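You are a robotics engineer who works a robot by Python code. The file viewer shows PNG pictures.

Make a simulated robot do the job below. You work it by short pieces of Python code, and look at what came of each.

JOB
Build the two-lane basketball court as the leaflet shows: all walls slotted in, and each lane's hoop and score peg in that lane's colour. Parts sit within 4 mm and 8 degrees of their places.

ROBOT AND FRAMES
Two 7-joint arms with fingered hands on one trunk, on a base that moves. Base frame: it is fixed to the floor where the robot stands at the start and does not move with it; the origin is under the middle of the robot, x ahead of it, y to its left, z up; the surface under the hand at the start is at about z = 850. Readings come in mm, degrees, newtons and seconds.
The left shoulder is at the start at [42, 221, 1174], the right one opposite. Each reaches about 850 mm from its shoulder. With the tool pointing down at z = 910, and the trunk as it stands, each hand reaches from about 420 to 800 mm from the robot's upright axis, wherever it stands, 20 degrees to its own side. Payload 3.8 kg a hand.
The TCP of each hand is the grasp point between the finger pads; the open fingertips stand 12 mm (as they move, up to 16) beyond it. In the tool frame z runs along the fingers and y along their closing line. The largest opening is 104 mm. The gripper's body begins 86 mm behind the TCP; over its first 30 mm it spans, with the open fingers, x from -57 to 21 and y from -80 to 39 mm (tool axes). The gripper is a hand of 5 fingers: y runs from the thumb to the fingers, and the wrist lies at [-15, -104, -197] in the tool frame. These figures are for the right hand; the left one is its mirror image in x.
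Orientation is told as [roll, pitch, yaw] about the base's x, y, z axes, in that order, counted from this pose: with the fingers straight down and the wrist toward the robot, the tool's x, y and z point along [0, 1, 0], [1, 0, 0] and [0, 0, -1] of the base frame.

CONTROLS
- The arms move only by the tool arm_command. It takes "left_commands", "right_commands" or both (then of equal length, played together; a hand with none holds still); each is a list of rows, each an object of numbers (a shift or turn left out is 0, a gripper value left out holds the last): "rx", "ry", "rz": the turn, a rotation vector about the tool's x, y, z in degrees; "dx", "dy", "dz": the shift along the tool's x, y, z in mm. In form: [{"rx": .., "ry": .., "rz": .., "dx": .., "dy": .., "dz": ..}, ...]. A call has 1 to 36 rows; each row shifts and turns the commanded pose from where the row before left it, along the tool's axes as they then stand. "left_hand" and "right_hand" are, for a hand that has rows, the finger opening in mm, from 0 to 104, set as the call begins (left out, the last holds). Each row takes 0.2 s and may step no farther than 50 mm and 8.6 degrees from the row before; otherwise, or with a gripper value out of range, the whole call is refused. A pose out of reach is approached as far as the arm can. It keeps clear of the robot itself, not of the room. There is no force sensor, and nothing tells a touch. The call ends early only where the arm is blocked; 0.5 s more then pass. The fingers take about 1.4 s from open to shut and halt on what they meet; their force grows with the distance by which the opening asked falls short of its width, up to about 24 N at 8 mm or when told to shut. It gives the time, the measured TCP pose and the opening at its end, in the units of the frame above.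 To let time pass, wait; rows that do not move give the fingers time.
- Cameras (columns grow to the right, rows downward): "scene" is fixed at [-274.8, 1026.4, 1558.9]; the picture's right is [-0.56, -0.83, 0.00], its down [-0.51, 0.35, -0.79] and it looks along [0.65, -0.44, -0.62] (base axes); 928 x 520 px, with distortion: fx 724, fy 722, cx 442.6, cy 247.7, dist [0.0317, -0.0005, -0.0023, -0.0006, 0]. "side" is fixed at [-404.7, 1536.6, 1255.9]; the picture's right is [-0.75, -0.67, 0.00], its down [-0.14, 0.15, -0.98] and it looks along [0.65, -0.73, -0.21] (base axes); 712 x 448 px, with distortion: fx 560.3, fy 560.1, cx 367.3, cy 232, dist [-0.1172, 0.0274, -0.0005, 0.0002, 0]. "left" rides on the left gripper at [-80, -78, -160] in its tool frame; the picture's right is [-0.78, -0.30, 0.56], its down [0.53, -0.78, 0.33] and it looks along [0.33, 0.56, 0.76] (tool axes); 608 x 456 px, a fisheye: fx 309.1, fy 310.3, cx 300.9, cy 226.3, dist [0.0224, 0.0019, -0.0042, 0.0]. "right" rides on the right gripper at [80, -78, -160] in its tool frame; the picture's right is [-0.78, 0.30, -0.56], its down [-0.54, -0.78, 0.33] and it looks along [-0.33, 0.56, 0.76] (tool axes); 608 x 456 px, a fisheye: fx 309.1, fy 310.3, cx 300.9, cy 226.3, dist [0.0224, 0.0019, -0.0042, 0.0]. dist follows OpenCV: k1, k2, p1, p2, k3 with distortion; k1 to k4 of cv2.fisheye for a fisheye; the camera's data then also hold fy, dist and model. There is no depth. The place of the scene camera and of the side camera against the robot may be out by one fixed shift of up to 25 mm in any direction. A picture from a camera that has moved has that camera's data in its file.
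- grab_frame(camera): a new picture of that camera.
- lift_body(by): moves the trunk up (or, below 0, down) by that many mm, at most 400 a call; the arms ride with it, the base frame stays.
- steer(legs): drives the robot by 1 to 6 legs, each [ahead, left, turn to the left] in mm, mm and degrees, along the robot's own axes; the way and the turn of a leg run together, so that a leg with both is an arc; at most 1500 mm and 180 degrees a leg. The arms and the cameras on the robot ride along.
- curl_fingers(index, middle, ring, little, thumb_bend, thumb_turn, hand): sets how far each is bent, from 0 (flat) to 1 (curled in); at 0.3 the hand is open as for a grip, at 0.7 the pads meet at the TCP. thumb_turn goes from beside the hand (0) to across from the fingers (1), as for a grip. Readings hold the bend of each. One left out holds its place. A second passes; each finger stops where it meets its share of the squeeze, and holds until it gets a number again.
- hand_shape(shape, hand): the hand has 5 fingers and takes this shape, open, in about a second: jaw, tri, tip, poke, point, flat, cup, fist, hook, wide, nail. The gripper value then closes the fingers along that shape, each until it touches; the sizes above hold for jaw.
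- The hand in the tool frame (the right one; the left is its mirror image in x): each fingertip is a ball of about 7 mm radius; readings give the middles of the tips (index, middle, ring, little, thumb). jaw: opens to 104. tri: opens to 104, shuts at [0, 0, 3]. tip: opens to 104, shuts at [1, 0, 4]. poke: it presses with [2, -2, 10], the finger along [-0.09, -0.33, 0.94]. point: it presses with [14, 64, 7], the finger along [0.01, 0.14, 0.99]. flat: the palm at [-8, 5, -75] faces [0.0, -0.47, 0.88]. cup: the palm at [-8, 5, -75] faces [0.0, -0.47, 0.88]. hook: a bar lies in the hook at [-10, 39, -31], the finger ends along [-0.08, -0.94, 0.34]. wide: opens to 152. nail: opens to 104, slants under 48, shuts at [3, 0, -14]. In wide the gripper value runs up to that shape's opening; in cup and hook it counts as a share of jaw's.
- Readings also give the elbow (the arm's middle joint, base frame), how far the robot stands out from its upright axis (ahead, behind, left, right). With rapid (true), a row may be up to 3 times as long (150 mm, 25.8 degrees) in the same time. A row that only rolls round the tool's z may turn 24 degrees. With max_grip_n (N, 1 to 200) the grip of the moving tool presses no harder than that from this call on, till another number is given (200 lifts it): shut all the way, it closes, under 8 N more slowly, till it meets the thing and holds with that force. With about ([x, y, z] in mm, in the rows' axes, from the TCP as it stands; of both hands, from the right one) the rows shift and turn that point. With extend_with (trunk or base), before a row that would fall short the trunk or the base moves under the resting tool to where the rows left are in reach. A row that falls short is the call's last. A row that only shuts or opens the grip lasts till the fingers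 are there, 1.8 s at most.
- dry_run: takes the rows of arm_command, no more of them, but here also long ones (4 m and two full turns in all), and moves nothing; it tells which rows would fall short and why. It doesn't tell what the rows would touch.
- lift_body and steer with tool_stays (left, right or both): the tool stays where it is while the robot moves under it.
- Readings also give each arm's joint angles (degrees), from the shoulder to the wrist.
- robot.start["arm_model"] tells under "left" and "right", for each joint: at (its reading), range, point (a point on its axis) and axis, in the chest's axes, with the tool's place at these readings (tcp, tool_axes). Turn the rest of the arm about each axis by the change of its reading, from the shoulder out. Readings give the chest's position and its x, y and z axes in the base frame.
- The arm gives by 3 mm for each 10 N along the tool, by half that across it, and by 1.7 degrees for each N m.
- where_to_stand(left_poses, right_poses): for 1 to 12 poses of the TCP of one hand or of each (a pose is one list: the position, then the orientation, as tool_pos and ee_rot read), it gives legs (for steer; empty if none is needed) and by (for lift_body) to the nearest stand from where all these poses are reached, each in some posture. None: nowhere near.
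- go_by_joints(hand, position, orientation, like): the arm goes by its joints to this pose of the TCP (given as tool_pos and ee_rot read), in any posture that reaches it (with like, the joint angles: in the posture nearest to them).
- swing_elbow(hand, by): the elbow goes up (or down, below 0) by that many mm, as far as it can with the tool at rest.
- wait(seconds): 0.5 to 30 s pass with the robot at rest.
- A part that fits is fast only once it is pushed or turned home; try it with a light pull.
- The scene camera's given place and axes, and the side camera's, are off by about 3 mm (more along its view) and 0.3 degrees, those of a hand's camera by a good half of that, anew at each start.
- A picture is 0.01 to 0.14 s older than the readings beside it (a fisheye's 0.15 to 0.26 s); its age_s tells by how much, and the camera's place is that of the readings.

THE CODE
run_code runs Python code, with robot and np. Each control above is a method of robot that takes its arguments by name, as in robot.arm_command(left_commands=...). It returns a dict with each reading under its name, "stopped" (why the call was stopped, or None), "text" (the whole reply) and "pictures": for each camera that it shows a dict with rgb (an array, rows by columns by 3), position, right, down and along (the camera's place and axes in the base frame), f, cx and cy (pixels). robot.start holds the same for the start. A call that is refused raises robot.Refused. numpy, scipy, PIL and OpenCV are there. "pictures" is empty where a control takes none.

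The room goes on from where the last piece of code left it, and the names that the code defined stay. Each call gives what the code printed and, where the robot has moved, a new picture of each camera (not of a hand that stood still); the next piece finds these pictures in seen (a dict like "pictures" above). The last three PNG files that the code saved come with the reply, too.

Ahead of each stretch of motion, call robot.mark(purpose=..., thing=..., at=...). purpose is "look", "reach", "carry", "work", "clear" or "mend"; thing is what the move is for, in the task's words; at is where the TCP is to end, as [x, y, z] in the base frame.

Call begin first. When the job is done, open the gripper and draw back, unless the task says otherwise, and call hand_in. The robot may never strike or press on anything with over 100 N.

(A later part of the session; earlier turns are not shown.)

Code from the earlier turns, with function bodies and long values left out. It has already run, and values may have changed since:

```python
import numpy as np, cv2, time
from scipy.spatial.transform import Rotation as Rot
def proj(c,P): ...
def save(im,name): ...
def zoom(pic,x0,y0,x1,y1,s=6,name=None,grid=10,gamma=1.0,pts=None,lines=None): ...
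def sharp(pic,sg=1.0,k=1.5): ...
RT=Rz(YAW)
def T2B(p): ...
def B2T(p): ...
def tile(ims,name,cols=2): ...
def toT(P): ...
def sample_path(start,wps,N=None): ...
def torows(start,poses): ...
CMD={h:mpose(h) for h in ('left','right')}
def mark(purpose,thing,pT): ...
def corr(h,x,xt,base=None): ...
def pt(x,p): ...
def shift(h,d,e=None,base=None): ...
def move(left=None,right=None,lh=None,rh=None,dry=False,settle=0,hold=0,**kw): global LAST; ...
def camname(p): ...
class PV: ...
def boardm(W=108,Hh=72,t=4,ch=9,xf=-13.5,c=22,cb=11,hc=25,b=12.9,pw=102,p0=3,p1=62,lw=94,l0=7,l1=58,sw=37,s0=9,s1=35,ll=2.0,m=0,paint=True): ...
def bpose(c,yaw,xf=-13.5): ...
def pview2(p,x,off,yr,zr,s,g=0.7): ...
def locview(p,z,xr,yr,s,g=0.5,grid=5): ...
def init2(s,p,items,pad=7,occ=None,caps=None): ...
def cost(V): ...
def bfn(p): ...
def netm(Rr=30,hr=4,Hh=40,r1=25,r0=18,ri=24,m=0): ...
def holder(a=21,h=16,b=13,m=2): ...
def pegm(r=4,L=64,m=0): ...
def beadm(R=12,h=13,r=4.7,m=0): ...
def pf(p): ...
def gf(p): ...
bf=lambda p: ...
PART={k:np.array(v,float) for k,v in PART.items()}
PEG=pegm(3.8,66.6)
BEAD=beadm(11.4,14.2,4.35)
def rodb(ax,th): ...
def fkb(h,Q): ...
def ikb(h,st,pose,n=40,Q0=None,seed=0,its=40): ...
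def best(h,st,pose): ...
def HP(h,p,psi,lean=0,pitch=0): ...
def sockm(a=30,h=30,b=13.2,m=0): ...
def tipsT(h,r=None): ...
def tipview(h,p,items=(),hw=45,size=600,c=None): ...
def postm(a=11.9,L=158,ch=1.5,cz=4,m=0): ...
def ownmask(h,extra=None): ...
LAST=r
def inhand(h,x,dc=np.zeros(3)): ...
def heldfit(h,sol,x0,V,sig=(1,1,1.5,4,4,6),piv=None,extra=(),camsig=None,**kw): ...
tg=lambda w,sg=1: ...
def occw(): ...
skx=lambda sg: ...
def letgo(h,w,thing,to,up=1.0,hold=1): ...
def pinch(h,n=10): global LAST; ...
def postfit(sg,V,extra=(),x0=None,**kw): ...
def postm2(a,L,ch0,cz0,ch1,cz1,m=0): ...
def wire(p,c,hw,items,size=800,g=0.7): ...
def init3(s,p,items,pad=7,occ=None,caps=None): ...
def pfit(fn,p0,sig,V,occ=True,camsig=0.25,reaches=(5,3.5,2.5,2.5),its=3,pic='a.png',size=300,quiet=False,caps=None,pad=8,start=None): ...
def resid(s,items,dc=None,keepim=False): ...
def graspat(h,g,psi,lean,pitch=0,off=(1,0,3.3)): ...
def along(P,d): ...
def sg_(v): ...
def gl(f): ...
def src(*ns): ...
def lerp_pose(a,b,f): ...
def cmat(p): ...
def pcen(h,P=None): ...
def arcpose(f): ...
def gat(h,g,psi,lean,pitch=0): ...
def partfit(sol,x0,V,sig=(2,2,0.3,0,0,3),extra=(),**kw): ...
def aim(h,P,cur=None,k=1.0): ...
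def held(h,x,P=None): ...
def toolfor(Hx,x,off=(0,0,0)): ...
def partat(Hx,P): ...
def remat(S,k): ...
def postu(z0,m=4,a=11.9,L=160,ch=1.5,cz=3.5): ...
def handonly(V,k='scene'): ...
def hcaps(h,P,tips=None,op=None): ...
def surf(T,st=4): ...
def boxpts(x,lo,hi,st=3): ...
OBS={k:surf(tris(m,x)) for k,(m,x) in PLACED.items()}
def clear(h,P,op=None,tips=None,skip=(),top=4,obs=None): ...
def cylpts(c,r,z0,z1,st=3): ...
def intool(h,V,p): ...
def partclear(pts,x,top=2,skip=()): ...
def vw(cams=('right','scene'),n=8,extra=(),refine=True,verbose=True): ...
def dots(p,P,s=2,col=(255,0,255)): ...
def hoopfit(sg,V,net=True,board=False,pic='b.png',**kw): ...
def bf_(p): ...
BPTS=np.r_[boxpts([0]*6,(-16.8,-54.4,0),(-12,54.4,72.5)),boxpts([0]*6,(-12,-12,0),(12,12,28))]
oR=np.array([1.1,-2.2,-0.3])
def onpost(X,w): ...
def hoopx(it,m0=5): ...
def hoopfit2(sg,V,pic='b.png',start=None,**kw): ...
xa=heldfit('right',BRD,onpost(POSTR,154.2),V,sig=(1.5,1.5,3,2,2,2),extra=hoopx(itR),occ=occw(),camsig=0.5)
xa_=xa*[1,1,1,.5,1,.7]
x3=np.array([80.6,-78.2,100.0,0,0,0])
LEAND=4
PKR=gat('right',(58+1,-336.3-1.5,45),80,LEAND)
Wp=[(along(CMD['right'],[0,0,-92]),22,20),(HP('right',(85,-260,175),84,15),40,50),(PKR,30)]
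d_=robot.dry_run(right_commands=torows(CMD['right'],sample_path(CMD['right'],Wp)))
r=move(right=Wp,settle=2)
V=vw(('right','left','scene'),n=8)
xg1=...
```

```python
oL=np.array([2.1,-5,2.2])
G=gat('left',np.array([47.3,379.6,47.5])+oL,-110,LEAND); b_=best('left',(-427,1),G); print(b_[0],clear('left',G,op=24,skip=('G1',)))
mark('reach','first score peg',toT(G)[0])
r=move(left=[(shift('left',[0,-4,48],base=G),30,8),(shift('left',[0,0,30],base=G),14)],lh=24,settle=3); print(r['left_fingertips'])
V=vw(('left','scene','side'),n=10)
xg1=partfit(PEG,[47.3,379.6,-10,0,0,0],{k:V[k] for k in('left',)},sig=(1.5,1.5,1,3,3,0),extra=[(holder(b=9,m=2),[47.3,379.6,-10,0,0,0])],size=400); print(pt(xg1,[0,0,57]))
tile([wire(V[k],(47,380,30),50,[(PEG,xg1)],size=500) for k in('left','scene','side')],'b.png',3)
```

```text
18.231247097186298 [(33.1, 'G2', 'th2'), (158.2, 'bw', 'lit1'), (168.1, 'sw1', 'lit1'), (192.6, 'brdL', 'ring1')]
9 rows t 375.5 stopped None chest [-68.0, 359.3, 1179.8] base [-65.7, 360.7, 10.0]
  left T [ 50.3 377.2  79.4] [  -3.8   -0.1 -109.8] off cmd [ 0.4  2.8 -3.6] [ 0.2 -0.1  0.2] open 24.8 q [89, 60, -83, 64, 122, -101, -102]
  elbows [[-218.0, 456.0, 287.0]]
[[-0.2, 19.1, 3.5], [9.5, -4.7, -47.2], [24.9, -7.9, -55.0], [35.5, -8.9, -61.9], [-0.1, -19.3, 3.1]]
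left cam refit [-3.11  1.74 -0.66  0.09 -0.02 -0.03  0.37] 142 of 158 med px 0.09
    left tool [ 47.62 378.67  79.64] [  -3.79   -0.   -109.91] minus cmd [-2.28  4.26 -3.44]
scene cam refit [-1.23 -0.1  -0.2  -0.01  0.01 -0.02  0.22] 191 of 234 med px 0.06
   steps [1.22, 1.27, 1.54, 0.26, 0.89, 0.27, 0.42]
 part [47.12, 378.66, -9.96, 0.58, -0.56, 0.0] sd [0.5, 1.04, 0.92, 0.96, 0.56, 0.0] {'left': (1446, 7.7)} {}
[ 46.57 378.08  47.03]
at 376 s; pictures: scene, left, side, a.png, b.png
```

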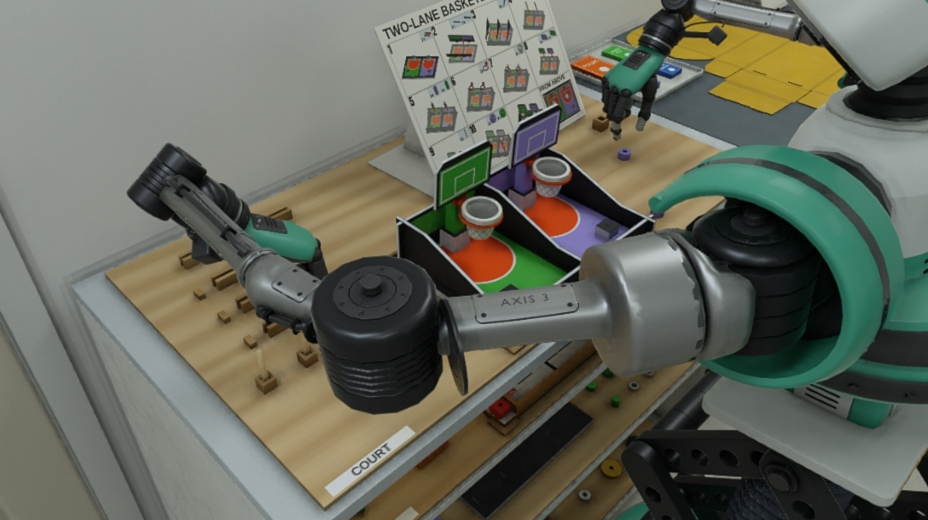

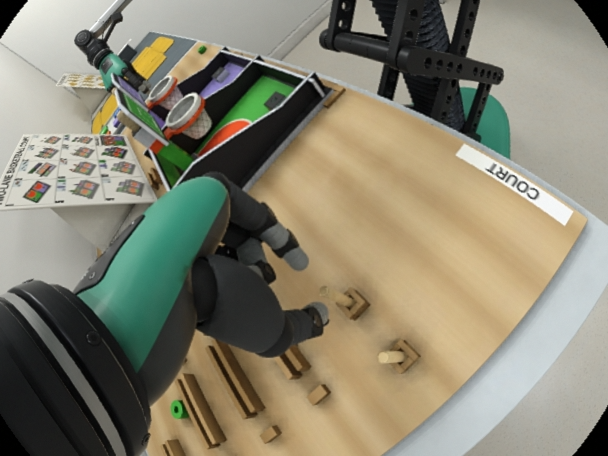

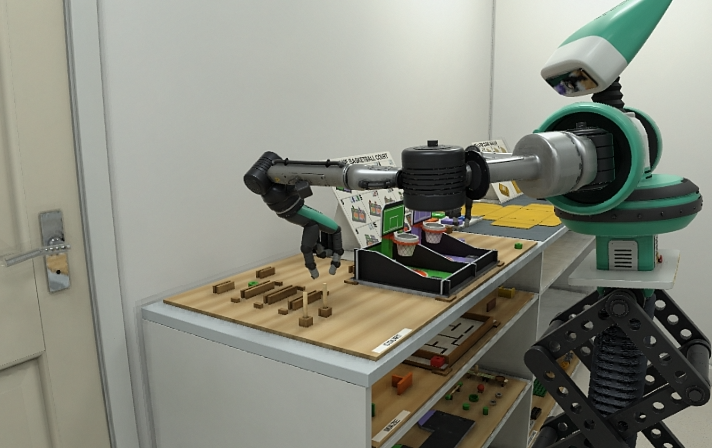

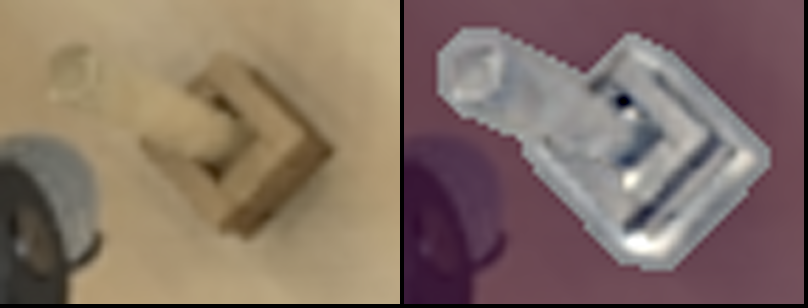

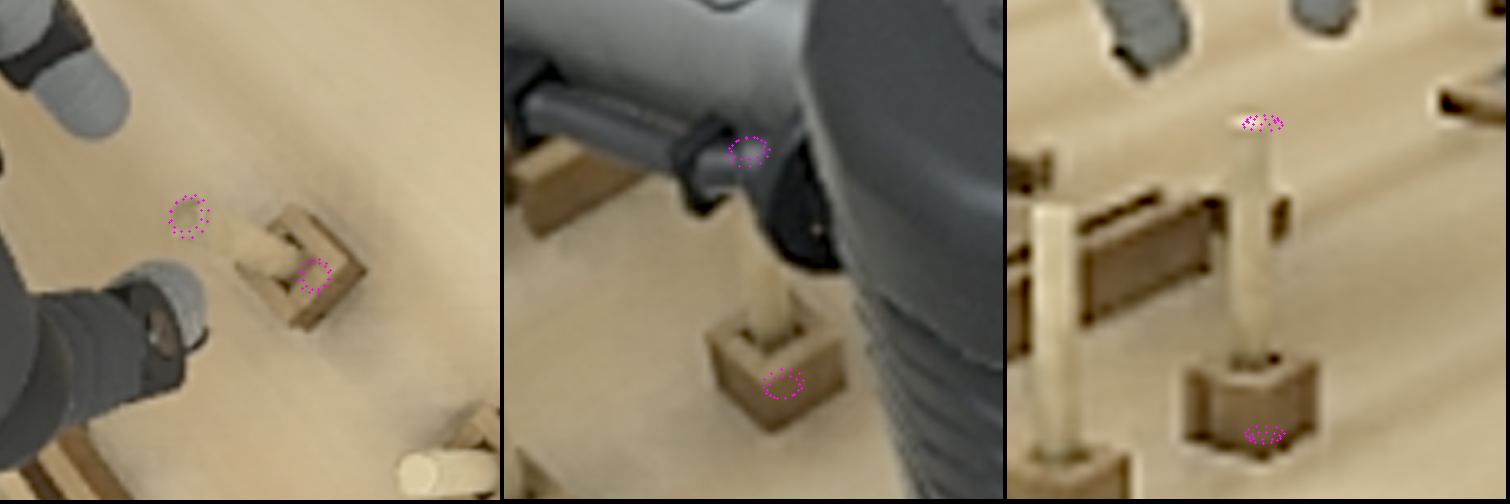

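```python
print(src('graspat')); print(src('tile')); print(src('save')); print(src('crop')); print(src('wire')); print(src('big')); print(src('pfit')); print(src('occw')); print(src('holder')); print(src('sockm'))
print(PEG if len(str(PEG))<600 else len(PEG)); print(list(OBS.keys()))
V=vw(('left','scene','side'))
x=partfit(PEG,xg1,V,sig=(2,2,0.3,1.5,1.5,0),extra=[(remat(holder(),'h') if False else holder(),np.array([47.5,379,-10,0,0,0.]))]) if False else None
save(tile([tipview('left',V['left'],[(PEG,xg1)],hw=60,size=600),tipview('left',V['scene'],[(PEG,xg1)],hw=70,size=600,c=[47,378,50])]),'a.png') if True else None
```

```text
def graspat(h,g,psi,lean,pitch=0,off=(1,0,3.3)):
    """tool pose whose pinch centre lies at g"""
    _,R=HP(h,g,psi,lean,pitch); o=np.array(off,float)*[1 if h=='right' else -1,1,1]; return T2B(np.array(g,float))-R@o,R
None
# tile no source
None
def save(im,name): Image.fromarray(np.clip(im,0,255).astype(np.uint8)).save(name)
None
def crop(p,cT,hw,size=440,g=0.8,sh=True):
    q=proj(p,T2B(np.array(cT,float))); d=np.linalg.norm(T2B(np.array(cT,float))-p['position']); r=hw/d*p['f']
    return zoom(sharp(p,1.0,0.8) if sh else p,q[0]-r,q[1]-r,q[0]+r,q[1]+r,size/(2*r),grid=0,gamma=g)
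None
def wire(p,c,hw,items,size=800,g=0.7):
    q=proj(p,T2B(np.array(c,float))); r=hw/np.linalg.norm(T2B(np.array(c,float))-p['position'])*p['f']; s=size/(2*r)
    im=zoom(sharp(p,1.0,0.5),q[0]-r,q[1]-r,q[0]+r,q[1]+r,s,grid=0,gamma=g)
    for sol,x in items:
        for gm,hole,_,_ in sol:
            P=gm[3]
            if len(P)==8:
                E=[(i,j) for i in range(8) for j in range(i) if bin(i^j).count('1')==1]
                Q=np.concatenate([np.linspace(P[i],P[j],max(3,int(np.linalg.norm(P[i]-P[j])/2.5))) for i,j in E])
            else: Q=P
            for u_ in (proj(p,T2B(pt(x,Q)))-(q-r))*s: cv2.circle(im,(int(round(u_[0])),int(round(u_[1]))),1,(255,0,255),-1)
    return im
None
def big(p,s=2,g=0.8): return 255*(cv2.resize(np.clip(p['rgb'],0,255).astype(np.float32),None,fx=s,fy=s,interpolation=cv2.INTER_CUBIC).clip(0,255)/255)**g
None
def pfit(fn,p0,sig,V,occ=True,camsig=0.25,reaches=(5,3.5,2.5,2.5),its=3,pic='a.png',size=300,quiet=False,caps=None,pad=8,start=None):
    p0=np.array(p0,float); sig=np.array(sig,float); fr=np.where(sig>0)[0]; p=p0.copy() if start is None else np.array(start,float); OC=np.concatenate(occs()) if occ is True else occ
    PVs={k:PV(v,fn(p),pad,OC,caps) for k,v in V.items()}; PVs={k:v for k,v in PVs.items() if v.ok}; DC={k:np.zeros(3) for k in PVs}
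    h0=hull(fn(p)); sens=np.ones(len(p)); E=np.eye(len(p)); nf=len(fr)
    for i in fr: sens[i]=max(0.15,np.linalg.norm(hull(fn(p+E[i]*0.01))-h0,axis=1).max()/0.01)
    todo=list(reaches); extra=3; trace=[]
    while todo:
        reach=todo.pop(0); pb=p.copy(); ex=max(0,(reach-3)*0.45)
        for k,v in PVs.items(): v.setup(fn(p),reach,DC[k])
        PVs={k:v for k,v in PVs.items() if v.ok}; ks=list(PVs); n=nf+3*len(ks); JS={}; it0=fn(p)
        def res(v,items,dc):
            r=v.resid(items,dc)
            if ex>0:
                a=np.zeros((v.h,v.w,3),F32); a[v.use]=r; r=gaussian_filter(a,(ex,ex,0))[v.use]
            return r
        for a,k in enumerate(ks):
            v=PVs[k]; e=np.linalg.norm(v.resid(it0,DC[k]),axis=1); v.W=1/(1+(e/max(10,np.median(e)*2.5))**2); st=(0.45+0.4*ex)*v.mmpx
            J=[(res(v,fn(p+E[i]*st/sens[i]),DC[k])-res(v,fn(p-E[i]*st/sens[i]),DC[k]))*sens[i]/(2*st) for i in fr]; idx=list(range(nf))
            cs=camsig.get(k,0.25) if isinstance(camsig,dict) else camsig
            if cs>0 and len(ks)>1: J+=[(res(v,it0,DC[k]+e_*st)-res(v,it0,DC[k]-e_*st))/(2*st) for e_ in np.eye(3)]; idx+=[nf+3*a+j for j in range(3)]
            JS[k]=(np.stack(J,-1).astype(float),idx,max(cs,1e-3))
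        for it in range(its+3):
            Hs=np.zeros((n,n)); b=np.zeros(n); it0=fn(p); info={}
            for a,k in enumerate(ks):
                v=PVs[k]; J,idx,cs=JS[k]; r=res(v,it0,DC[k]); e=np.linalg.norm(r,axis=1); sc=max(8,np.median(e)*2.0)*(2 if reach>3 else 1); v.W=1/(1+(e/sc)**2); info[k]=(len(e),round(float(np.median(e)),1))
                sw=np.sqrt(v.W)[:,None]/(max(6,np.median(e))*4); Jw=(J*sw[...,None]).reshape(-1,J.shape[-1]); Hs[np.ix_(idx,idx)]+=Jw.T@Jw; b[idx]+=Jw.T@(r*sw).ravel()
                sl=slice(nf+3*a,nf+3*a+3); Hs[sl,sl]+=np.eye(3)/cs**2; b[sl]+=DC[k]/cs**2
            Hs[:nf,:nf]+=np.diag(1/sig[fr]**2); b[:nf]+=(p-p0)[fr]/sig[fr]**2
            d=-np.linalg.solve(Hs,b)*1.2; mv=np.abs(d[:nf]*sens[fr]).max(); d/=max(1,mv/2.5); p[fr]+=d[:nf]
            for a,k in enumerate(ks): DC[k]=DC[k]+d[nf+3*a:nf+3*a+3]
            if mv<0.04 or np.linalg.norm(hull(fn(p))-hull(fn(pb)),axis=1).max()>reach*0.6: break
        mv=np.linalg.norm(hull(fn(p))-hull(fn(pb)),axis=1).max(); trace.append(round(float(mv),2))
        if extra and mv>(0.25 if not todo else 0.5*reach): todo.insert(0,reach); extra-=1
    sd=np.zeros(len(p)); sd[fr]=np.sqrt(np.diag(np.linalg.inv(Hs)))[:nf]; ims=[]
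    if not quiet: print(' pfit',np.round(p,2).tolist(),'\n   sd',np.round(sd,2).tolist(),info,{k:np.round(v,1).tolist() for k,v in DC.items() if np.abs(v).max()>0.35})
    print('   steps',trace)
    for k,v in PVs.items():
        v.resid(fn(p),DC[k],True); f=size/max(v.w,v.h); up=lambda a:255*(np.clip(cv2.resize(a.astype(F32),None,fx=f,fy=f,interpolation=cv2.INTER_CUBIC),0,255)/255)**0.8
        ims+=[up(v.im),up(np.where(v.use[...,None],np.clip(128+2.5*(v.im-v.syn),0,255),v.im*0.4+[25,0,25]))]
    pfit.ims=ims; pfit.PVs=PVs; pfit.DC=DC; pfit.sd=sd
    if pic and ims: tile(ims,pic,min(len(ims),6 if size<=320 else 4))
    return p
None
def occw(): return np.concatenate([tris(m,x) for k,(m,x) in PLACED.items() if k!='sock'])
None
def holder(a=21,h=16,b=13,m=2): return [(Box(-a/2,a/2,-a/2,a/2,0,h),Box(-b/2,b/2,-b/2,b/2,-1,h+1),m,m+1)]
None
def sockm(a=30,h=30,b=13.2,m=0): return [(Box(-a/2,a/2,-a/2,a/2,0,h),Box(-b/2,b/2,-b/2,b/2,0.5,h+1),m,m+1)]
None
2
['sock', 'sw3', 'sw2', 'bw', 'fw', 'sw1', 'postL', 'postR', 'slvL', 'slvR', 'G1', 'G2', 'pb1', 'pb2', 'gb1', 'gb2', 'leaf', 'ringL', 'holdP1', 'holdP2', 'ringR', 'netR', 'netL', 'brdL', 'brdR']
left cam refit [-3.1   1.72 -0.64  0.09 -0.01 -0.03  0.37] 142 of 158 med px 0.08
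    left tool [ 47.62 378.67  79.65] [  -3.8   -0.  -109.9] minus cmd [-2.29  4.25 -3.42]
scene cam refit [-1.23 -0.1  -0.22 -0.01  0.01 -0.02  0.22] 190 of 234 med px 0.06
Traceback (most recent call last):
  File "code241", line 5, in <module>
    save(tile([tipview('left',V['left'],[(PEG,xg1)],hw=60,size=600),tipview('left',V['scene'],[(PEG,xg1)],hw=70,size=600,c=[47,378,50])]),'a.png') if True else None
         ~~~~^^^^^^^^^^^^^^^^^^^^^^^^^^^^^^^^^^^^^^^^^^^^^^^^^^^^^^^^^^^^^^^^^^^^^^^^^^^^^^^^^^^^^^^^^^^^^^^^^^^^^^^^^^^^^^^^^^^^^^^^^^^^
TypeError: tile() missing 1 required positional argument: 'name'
at 376 s; pictures: none, as the robot has not moved
```

```python
tile([tipview('left',V['left'],[(PEG,xg1)],hw=60,size=600),tipview('left',V['scene'],[(PEG,xg1)],hw=70,size=600,c=[47,378,50])],'a.png',2)
print(LAST['left_fingertips'],LAST['left_gripper_width'])
print(intool('left',V,pt(xg1,[0,0,57])), pcen('left',V['left']['tool']))
```

```text
[[-0.2, 19.1, 3.5], [9.5, -4.7, -47.2], [24.9, -7.9, -55.0], [35.5, -8.9, -61.9], [-0.1, -19.3, 3.1]] 24.8
[ 1.38  0.9  32.6 ] [ 47.3  378.89  76.37]
at 376 s; pictures: a.png
```

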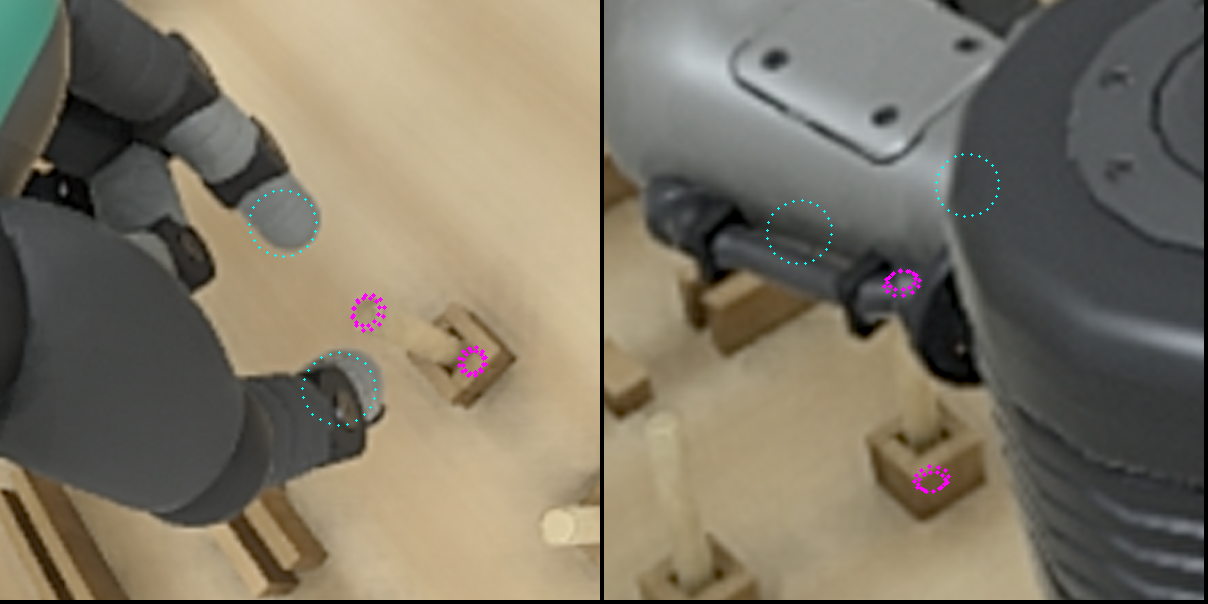

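```python
g=pt(xg1,[0,0,57]); print(g)
P=gat('left',g,-110,LEAND)
mark('reach','first score peg',g)
r=move(left=[(aim('left',P,V['left']['tool']),12)],settle=2)
V=vw(('left','scene','side'))
print(pcen('left',V['left']['tool']), intool('left',V,g), LAST['left_fingertips'])
tile([tipview('left',V['left'],[(PEG,xg1)],hw=45,size=600),tipview('left',V['scene'],[(PEG,xg1)],hw=70,size=600,c=[47,378,30])],'a.png',2)
```

```text
[ 46.57 378.08  47.03]
6 rows t 377.1 stopped None chest [-68.1, 359.3, 1179.8] base [-65.7, 360.7, 10.0]
  left T [ 49.7 375.6  52. ] [  -4.3    0.  -110.3] off cmd [ 0.4  1.9 -1.8] [-0.1 -0.  -0.2] open 24.7 q [86, 59, -83, 62, 121, -99, -104]
  elbows [[-217.0, 454.0, 280.0]]
left cam refit [-1.46  2.31 -0.53  0.11  0.05 -0.11  0.38] 120 of 129 med px 0.07
    left tool [ 47.31 378.01  51.05] [  -4.29    0.16 -110.23] minus cmd [-2.05  4.36 -2.78]
scene cam refit [-1.26 -0.06 -0.2  -0.01  0.01 -0.02  0.22] 191 of 234 med px 0.06
[ 46.98 378.25  47.77] [-0.42  0.2   4.06] [[-0.2, 19.1, 3.5], [9.5, -4.7, -47.2], [24.9, -7.9, -55.0], [35.5, -8.9, -61.9], [-0.1, -19.3, 3.1]]
at 377 s; pictures: scene, left, side, a.png
```

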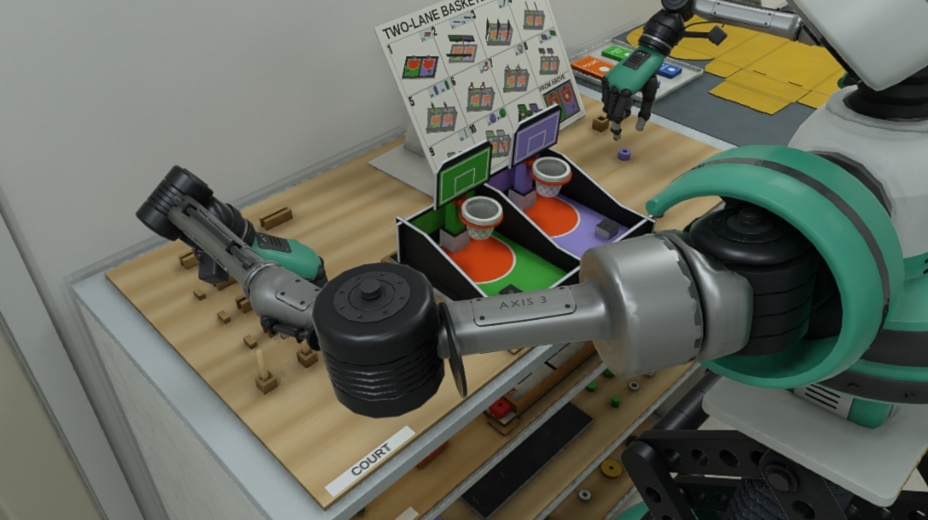

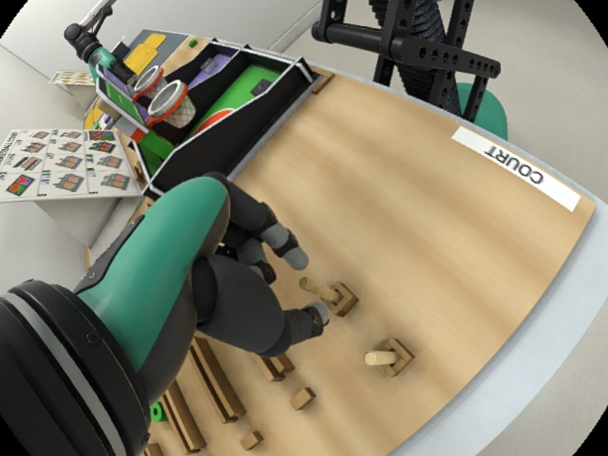

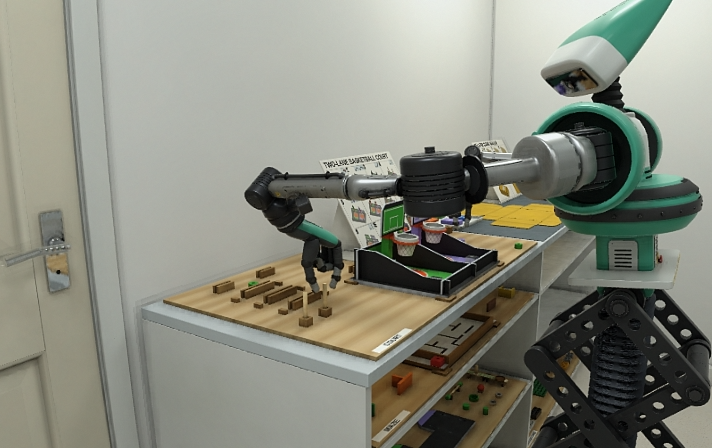

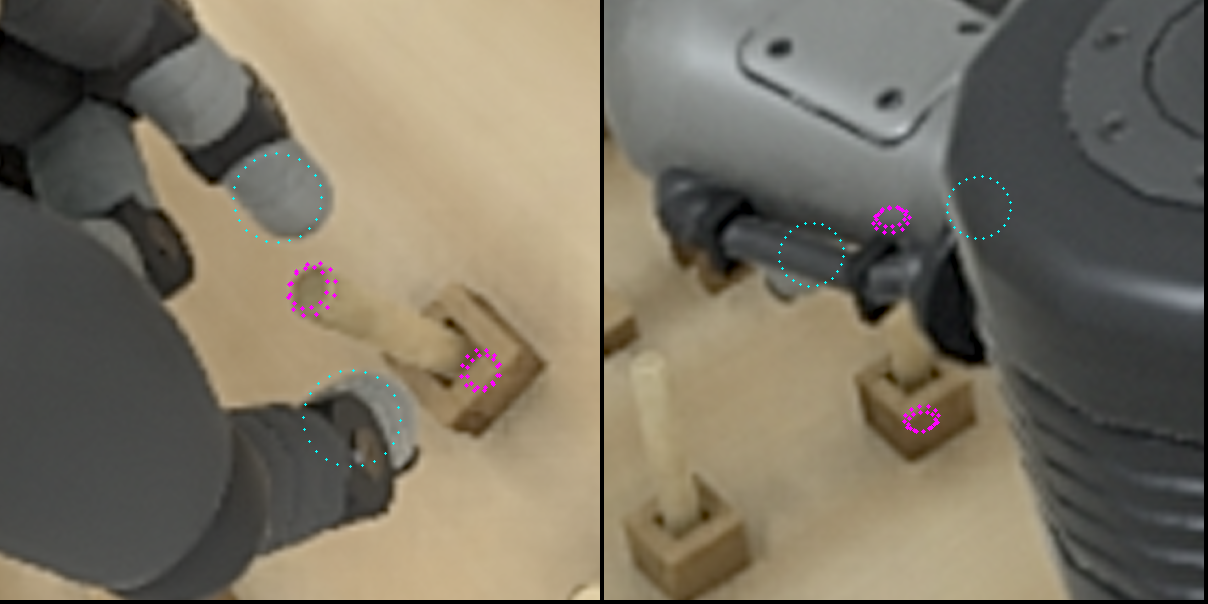

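```python
def tipview2(h,V,items=(),hw=35,size=600,k=None,c=None,pts=()):
    p=V[k or h]; P=V[h]['tool']; tp=B2T(P[0]) if c is None else np.array(c,float); q=proj(p,T2B(tp)); r=hw/np.linalg.norm(T2B(tp)-p['position'])*p['f']; s=size/(2*r)
    im=zoom(sharp(p,1.0,0.6),q[0]-r,q[1]-r,q[0]+r,q[1]+r,s,grid=0,gamma=0.7); cam=B2T(p['position']); F=np.array(LAST[h+'_fingertips'])
    for i in (0,4):
        t=B2T(P[0]+P[1]@F[i]); d=(t-cam)/np.linalg.norm(t-cam); e1=np.cross(d,[0,0,1.]); e1/=np.linalg.norm(e1); e2=np.cross(d,e1); a=np.arange(24)*np.pi/12
        for u_ in (proj(p,T2B(t+7*(np.cos(a)[:,None]*e1+np.sin(a)[:,None]*e2)))-(q-r))*s: cv2.circle(im,(int(u_[0]),int(u_[1])),1,(0,255,255),-1)
    for sol,x in items:
        for g,hole,_,_ in sol:
            for u_ in (proj(p,T2B(pt(x,g[3])))-(q-r))*s: cv2.circle(im,(int(u_[0]),int(u_[1])),1,(255,0,255),-1)
    for Q in pts:
        for u_ in np.atleast_2d((proj(p,T2B(np.atleast_2d(Q)))-(q-r))*s): cv2.circle(im,(int(u_[0]),int(u_[1])),1,(255,0,0),-1)
    return im
x=partfit(PEG,xg1,V,sig=(1.5,1.5,0.2,1.5,1.5,0),extra=[(remat(holder(a=19,b=10),2) if False else holder(a=19,b=10),np.array([47.3,379,-10,0,0,0.]))],occ=occw(),pic='b.png')
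print(intool('left',V,pt(x,[0,0,57])))
tile([tipview2('left',V,[(PEG,xg1)]),tipview2('left',V,[(PEG,x)])],'a.png',2)
```

```text
steps [1.15, 0.79, 0.23, 0.49, 0.12]
 part [47.18, 379.77, -9.95, 0.49, -0.01, 0.0] sd [0.38, 0.8, 0.2, 0.71, 0.36, 0.0] {'left': (1508, 5.4), 'side': (438, 8.7)} {'left': [0.6, 0.7, -0.2], 'side': [-1.2, -0.9, 0.0]}
[-0.28 -1.14  4.03]
at 377 s; pictures: b.png, a.png
```

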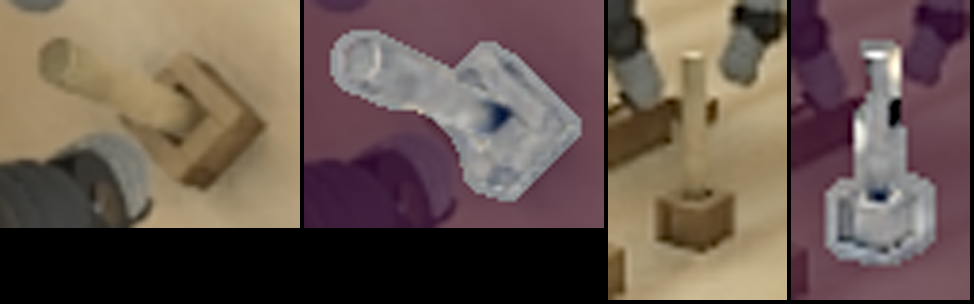

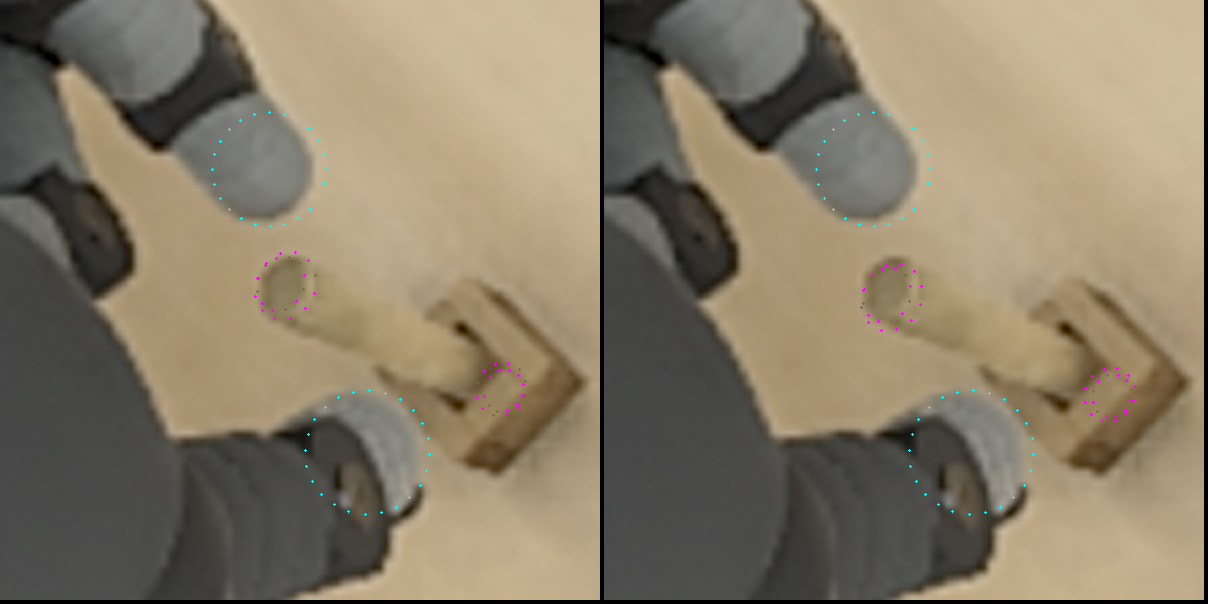

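```python
r=pinch('left',5.5)
V=vw(('left','scene','side'))
tile([tipview2('left',V,[(PEG,xg1)]),tipview2('left',V,[(PEG,xg1)],k='side',hw=60,c=[47,378,30])],'a.png',2)
```

```text
pinch t 378.8 open 4.7 [[-1.2, 9.6, 4.3], [9.0, -3.1, -51.6], [24.2, -6.7, -60.5], [36.3, -7.5, -65.6], [-0.1, -10.7, 2.7]] None
left cam refit [-1.46  2.34 -1.22  0.11 -0.01 -0.1   0.38] 119 of 129 med px 0.08
    left tool [ 47.48 377.87  50.43] [  -4.23    0.16 -110.22] minus cmd [-1.88  4.22 -3.39]
scene cam refit [-1.25 -0.06 -0.19 -0.01  0.01 -0.02  0.22] 189 of 234 med px 0.07
at 379 s; pictures: scene, left, side, a.png
```

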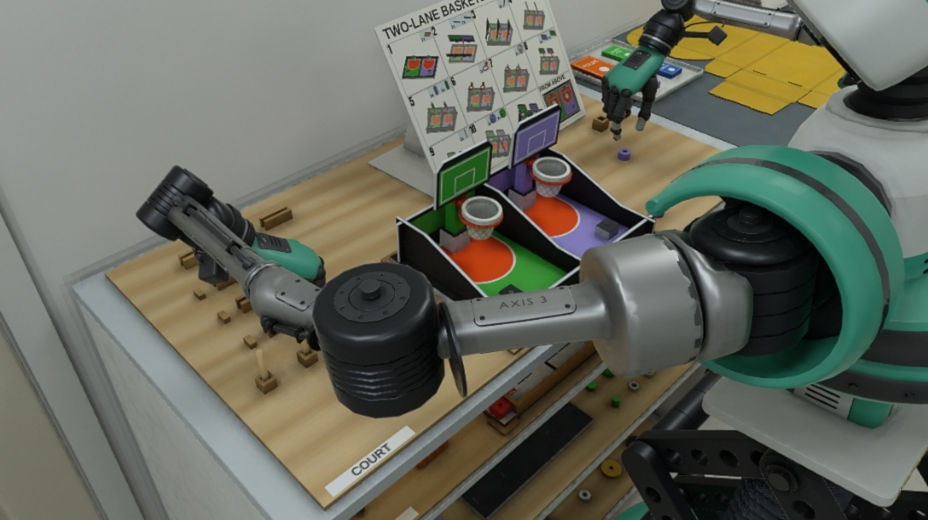

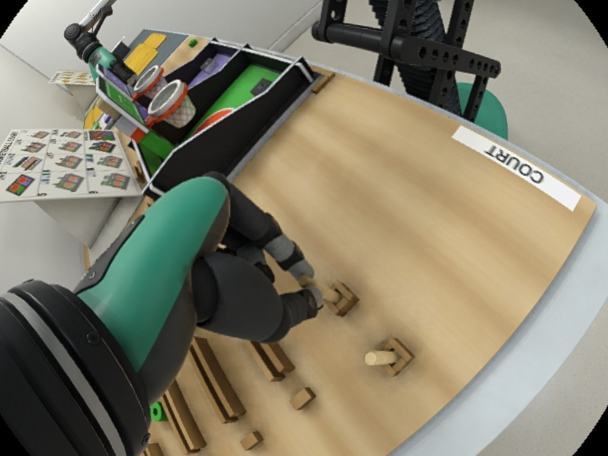

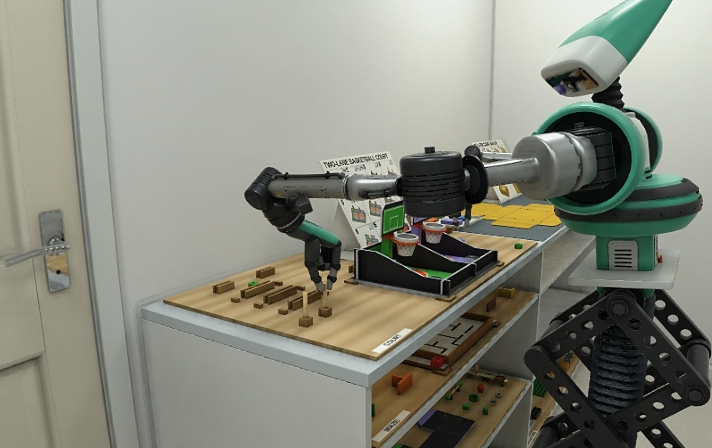

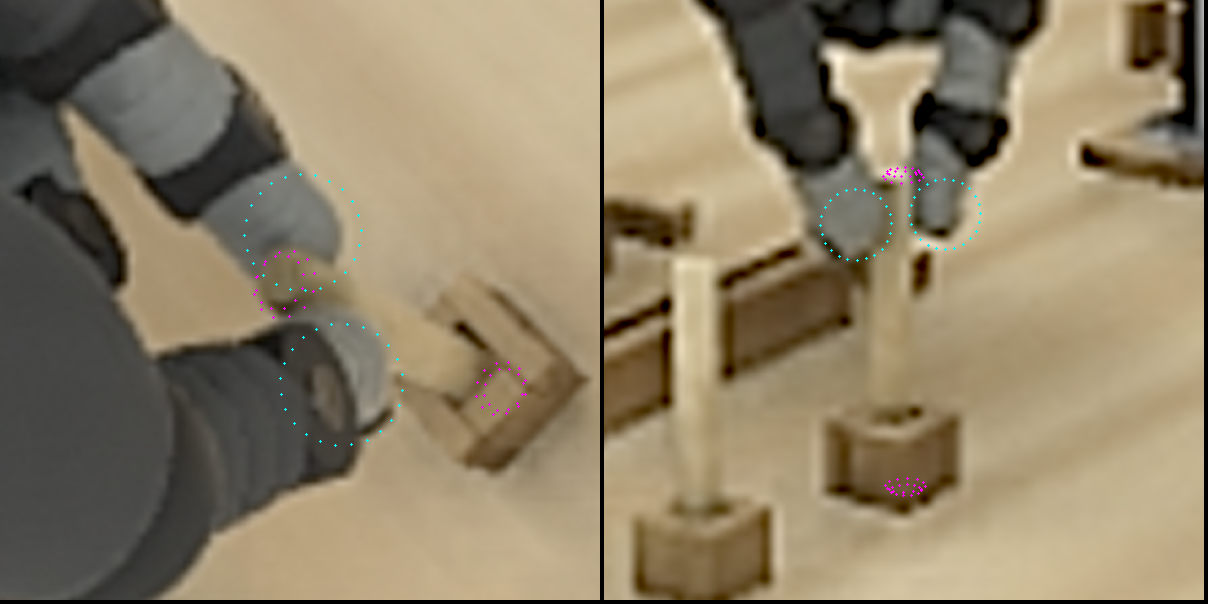

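```python
mark('carry','first score peg',[-65.2,-112.2,60])
r=move(left=[(shift('left',[0,0,20]),7),(shift('left',[0,0,45]),13)],settle=1)
V=vw(('left','scene','side'))
x0=xg1+[0,0,45,0,0,0]
tile([tipview2('left',V,[(PEG,x0)],hw=45),tipview2('left',V,[(PEG,x0)],k='side',hw=60,c=[47,378,65])],'b.png',2)
xh=heldfit('left',PEG,x0,V,sig=(1,1,1.5,5,5,0),occ=occw())
```

```text
7 rows t 380.4 stopped None chest [-68.1, 359.2, 1179.8] base [-65.7, 360.7, 10.0]
  left T [ 49.2 376.7  97.1] [  -4.2    0.  -110.3] off cmd [-0.1  3.  -1.7] [ 0.  -0.  -0.2] open 4.7 q [91, 60, -84, 64, 122, -103, -100]
  elbows [[-216.0, 456.0, 295.0]]
left cam refit [-2.1   1.4  -2.16  0.25 -0.   -0.05  0.38] 151 of 186 med px 0.09
    left tool [ 47.88 379.11  95.06] [  -4.2     0.28 -110.23] minus cmd [-1.48  5.46 -3.77]
scene cam refit [-1.24 -0.08 -0.21 -0.01  0.01 -0.02  0.22] 190 of 234 med px 0.07
   steps [3.05, 1.38, 0.35, 0.49, 0.39, 0.52, 0.19]
 held [47.82, 382.89, 37.03, 4.95, -1.58, -0.04] d [-0.34, -0.19, 1.7, 4.36, -1.02, 0.0] sd [0.36, 0.56, 0.83, 0.35, 0.27, 0.0] {'left': (729, 4.8), 'side': (265, 14.1)} {}
at 380 s; pictures: scene, left, side, b.png, a.png
```

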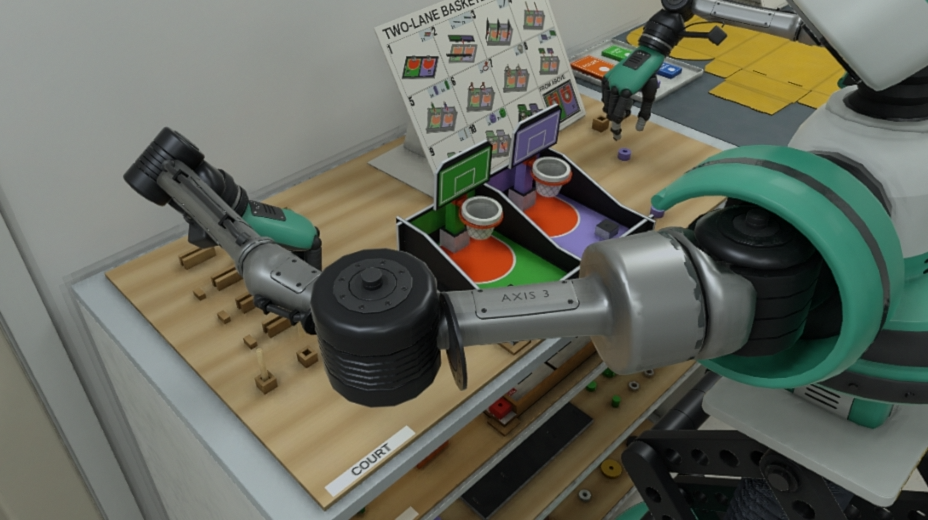

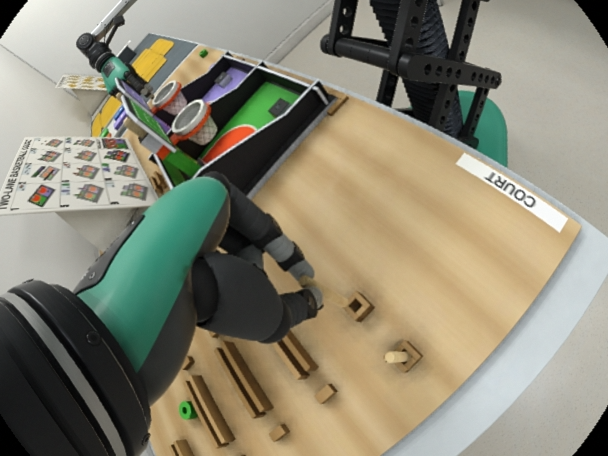

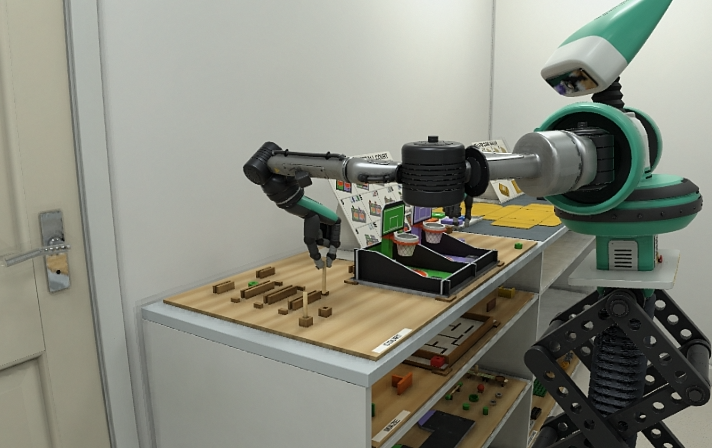

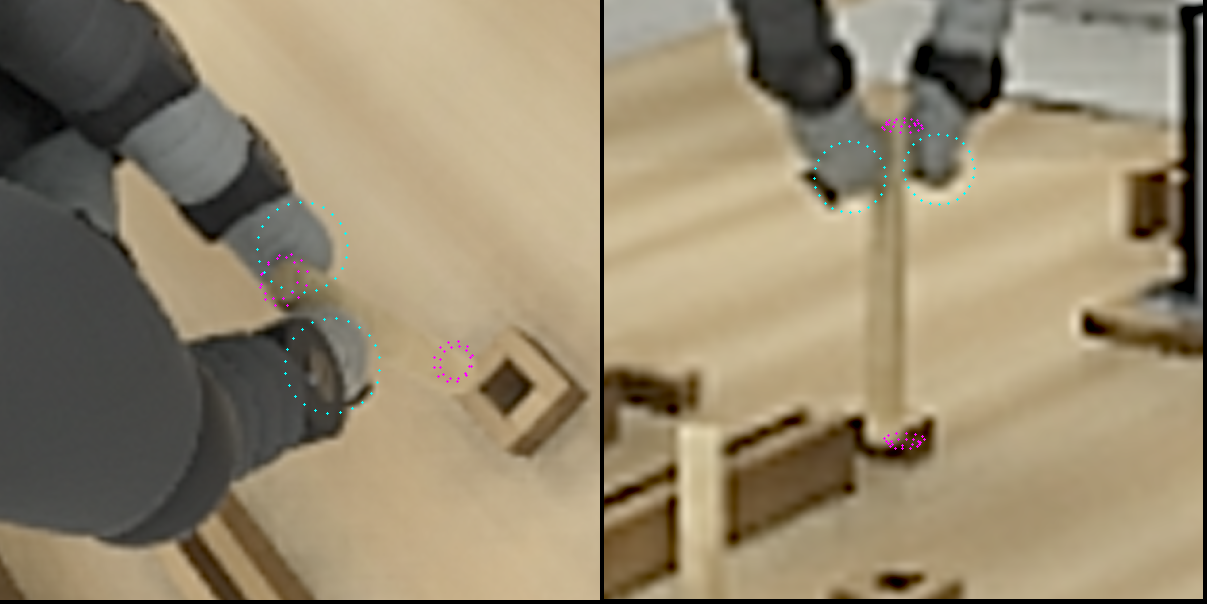

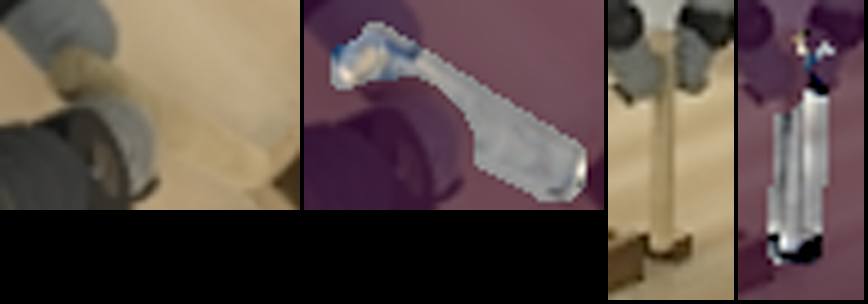

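```python
Hg=held('left',xh,V['left']['tool']); print(np.round(Hg[0],3),np.round(Hg[1],2))
SR=np.array([-65.5,-112.2,0]); SL=np.array([-65.5,112.2,0])
for yaw in (0,-6,-12,-20):
    P=toolfor(Hg,[*SR[:2],0,0,0,yaw]); print(yaw,np.round(toT(P)[0],1),np.round(toT(P)[1],1),clear('left',P,op=24,skip=('G1',)),np.round(best('left',(-427,1),P)[0],1))
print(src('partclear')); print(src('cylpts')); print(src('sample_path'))
for k in ('sw1','sw2','sw3'):
    Q=OBS[k]; print(k,Q[:,1].mean().round(),[ (u,round(Q[np.abs(Q[:,0]-u)<4,2].max(),1)) for u in (-100,-80,-65,-40,0,50)])
```

```text
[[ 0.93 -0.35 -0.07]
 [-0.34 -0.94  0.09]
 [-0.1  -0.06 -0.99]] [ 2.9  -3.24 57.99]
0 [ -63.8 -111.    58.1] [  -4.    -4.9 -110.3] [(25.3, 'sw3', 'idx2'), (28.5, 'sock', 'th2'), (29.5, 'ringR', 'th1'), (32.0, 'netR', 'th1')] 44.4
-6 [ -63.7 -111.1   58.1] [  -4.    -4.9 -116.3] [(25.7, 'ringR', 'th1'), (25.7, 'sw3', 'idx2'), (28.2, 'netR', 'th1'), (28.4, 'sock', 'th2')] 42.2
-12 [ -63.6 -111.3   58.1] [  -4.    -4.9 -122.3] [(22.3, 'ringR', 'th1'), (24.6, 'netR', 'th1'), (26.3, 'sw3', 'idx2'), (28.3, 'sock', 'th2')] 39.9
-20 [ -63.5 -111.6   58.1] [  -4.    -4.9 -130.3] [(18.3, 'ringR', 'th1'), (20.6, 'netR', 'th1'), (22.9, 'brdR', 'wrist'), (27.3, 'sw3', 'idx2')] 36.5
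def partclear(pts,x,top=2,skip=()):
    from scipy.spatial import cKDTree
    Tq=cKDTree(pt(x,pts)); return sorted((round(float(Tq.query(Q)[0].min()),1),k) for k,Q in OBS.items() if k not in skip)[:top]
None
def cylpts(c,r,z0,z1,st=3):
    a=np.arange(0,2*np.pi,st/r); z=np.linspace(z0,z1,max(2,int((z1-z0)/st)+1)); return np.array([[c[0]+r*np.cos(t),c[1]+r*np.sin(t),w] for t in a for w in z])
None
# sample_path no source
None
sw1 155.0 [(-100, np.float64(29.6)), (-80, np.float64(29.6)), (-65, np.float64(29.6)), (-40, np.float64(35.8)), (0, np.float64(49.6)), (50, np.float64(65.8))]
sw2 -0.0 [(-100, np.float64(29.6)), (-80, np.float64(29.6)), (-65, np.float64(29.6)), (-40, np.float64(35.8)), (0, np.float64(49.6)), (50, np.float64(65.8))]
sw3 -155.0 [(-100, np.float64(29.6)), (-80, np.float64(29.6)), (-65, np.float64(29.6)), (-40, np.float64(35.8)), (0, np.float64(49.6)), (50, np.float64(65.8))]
at 380 s; pictures: none, as the robot has not moved
```

```python
def pathcheck(h,W,Hx=None,pts=None,op=None,skip=(),n=3):
    PS=sample_path(CMD[h],W); off=B2T(V[h]['tool'][0])-B2T(CMD[h][0]) if h in V else 0; wh=(1e9,); wp=(1e9,)
    prev=CMD[h]
    for i,P in enumerate(PS):
        for s in np.arange(1,n+1)/n:
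            R=Rot.from_rotvec(Rot.from_matrix(P[1]@prev[1].T).as_rotvec()*s).as_matrix()@prev[1]; Q=(prev[0]+(P[0]-prev[0])*s+RT@(-(oL if h=='left' else oR)*1.0),R)
            c=clear(h,Q,op=op,skip=skip,top=1)[0]
            if c[0]<wh[0]: wh=c+(i,np.round(B2T(Q[0])).tolist())
            if Hx is not None:
                c=partclear(pts,partat(Hx,Q),1,skip)[0]
                if c[0]<wp[0]: wp=c+(i,np.round(B2T(Q[0])).tolist())
        prev=P
    r=robot.dry_run(**{h+'_commands':torows(CMD[h],PS)[:36]})
    print(len(PS),'rows; hand',wh,'part',wp,'\n',r['text'][:300])
oL=np.array(oL,float); oR=np.array(oR,float)
PEGP=cylpts([0,0],3.8,0,66.6,2)
W=[(toolfor(Hg,[-70,235,52,0,0,-2],oL),38,60),(toolfor(Hg,[-70,-100,50,0,0,-4],oL),42,18),(toolfor(Hg,[-65.5,-112.2,15.45+9,0,0,-4],oL),12)]
pathcheck('left',W,Hg,PEGP,op=5,skip=('G1','sock'))
```

```text
16 rows; hand (41.2, 'ringR', 'th1', 15, [-64.0, -111.0, 83.0]) part (21.0, 'sw2', 10, [-68.0, 4.0, 109.0]) 
 every row is in reach
left fingertips at the last pose, as now bent (base frame): [[310.0, 302.0, 949.0], [326.0, 314.0, 1009.0], [344.0, 313.0, 1014.0], [356.0, 311.0, 1019.0], [315.0, 320.0, 948.0]]
at 380 s; pictures: scene, side
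```

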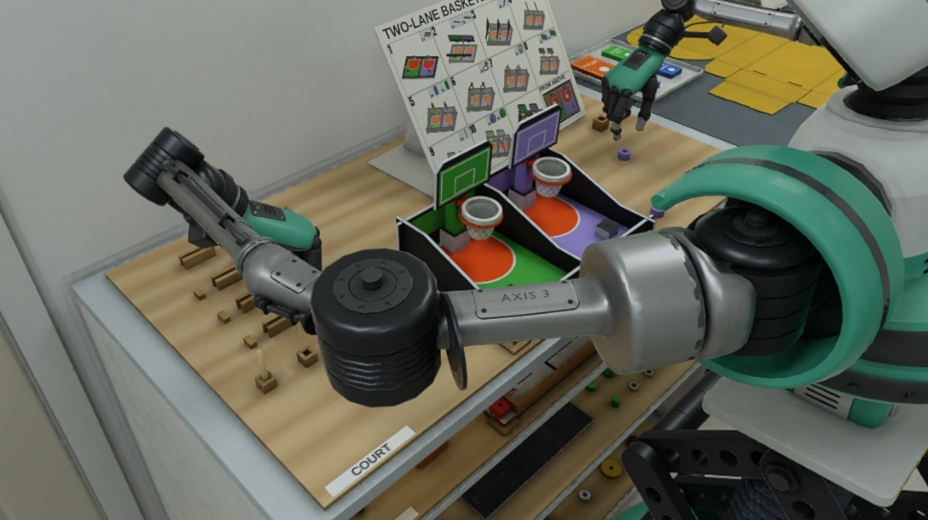

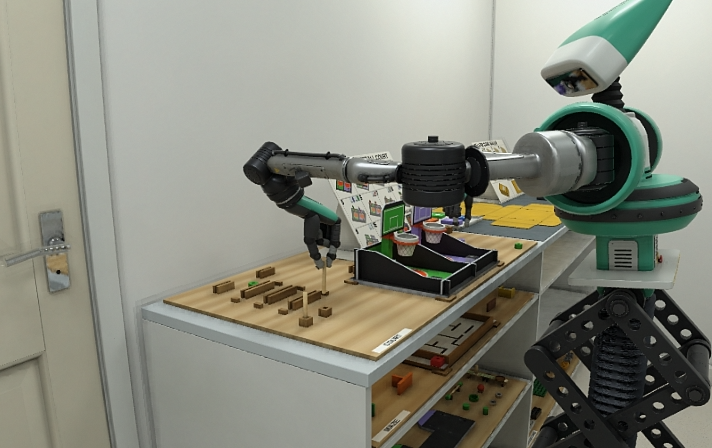

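```python
mark('carry','first score peg',B2T(W[-1][0][0]))
r=move(left=W,settle=2)
V=vw(('left','right','scene','side'))
x0=partat(Hg,V['left']['tool']); print(np.round(x0,2))
SOCKR=(sockm(24,15.9,9,2),np.array([-65.5,-112.2,-0.43,0,0,0.]))
tile([wire(V[k],[-65.5,-112.2,40],50,[(PEG,x0),SOCKR],size=400) for k in ('left','right','scene')],'b.png',3)
```

```text
18 rows t 384.1 stopped None chest [-68.1, 359.0, 1179.7] base [-65.7, 360.7, 10.0]
  left T [ -64.5 -115.7   81.2] [  -3.8   -4.7 -114.2] off cmd [-2.8  0.4 -3.5] [0.2 0.2 0.1] open 4.7 q [91, 20, -90, 94, 117, -61, -48]
  elbows [[-105.0, 293.0, 277.0]]
left cam refit [-1.85  2.19  1.17  0.18  0.12  0.    0.05] 159 of 506 med px 0.09
    left tool [ -65.12 -111.65   81.79] [  -4.02   -4.48 -114.14] minus cmd [-3.47  4.44 -2.98]
right cam refit [ 0.02  0.33 -0.13 -0.08 -0.04  0.09  0.54] 115 of 150 med px 0.1
    right tool [  57.93 -336.45   49.14] [ 4.    0.31 80.04] minus cmd [-1.6   1.45  0.77]
scene cam refit [-1.24 -0.2  -0.29 -0.02  0.01 -0.    0.22] 122 of 234 med px 0.08
[ -66.73 -112.36   23.66    0.41   -0.11   -3.88]
at 384 s; pictures: scene, left, side, b.png
```

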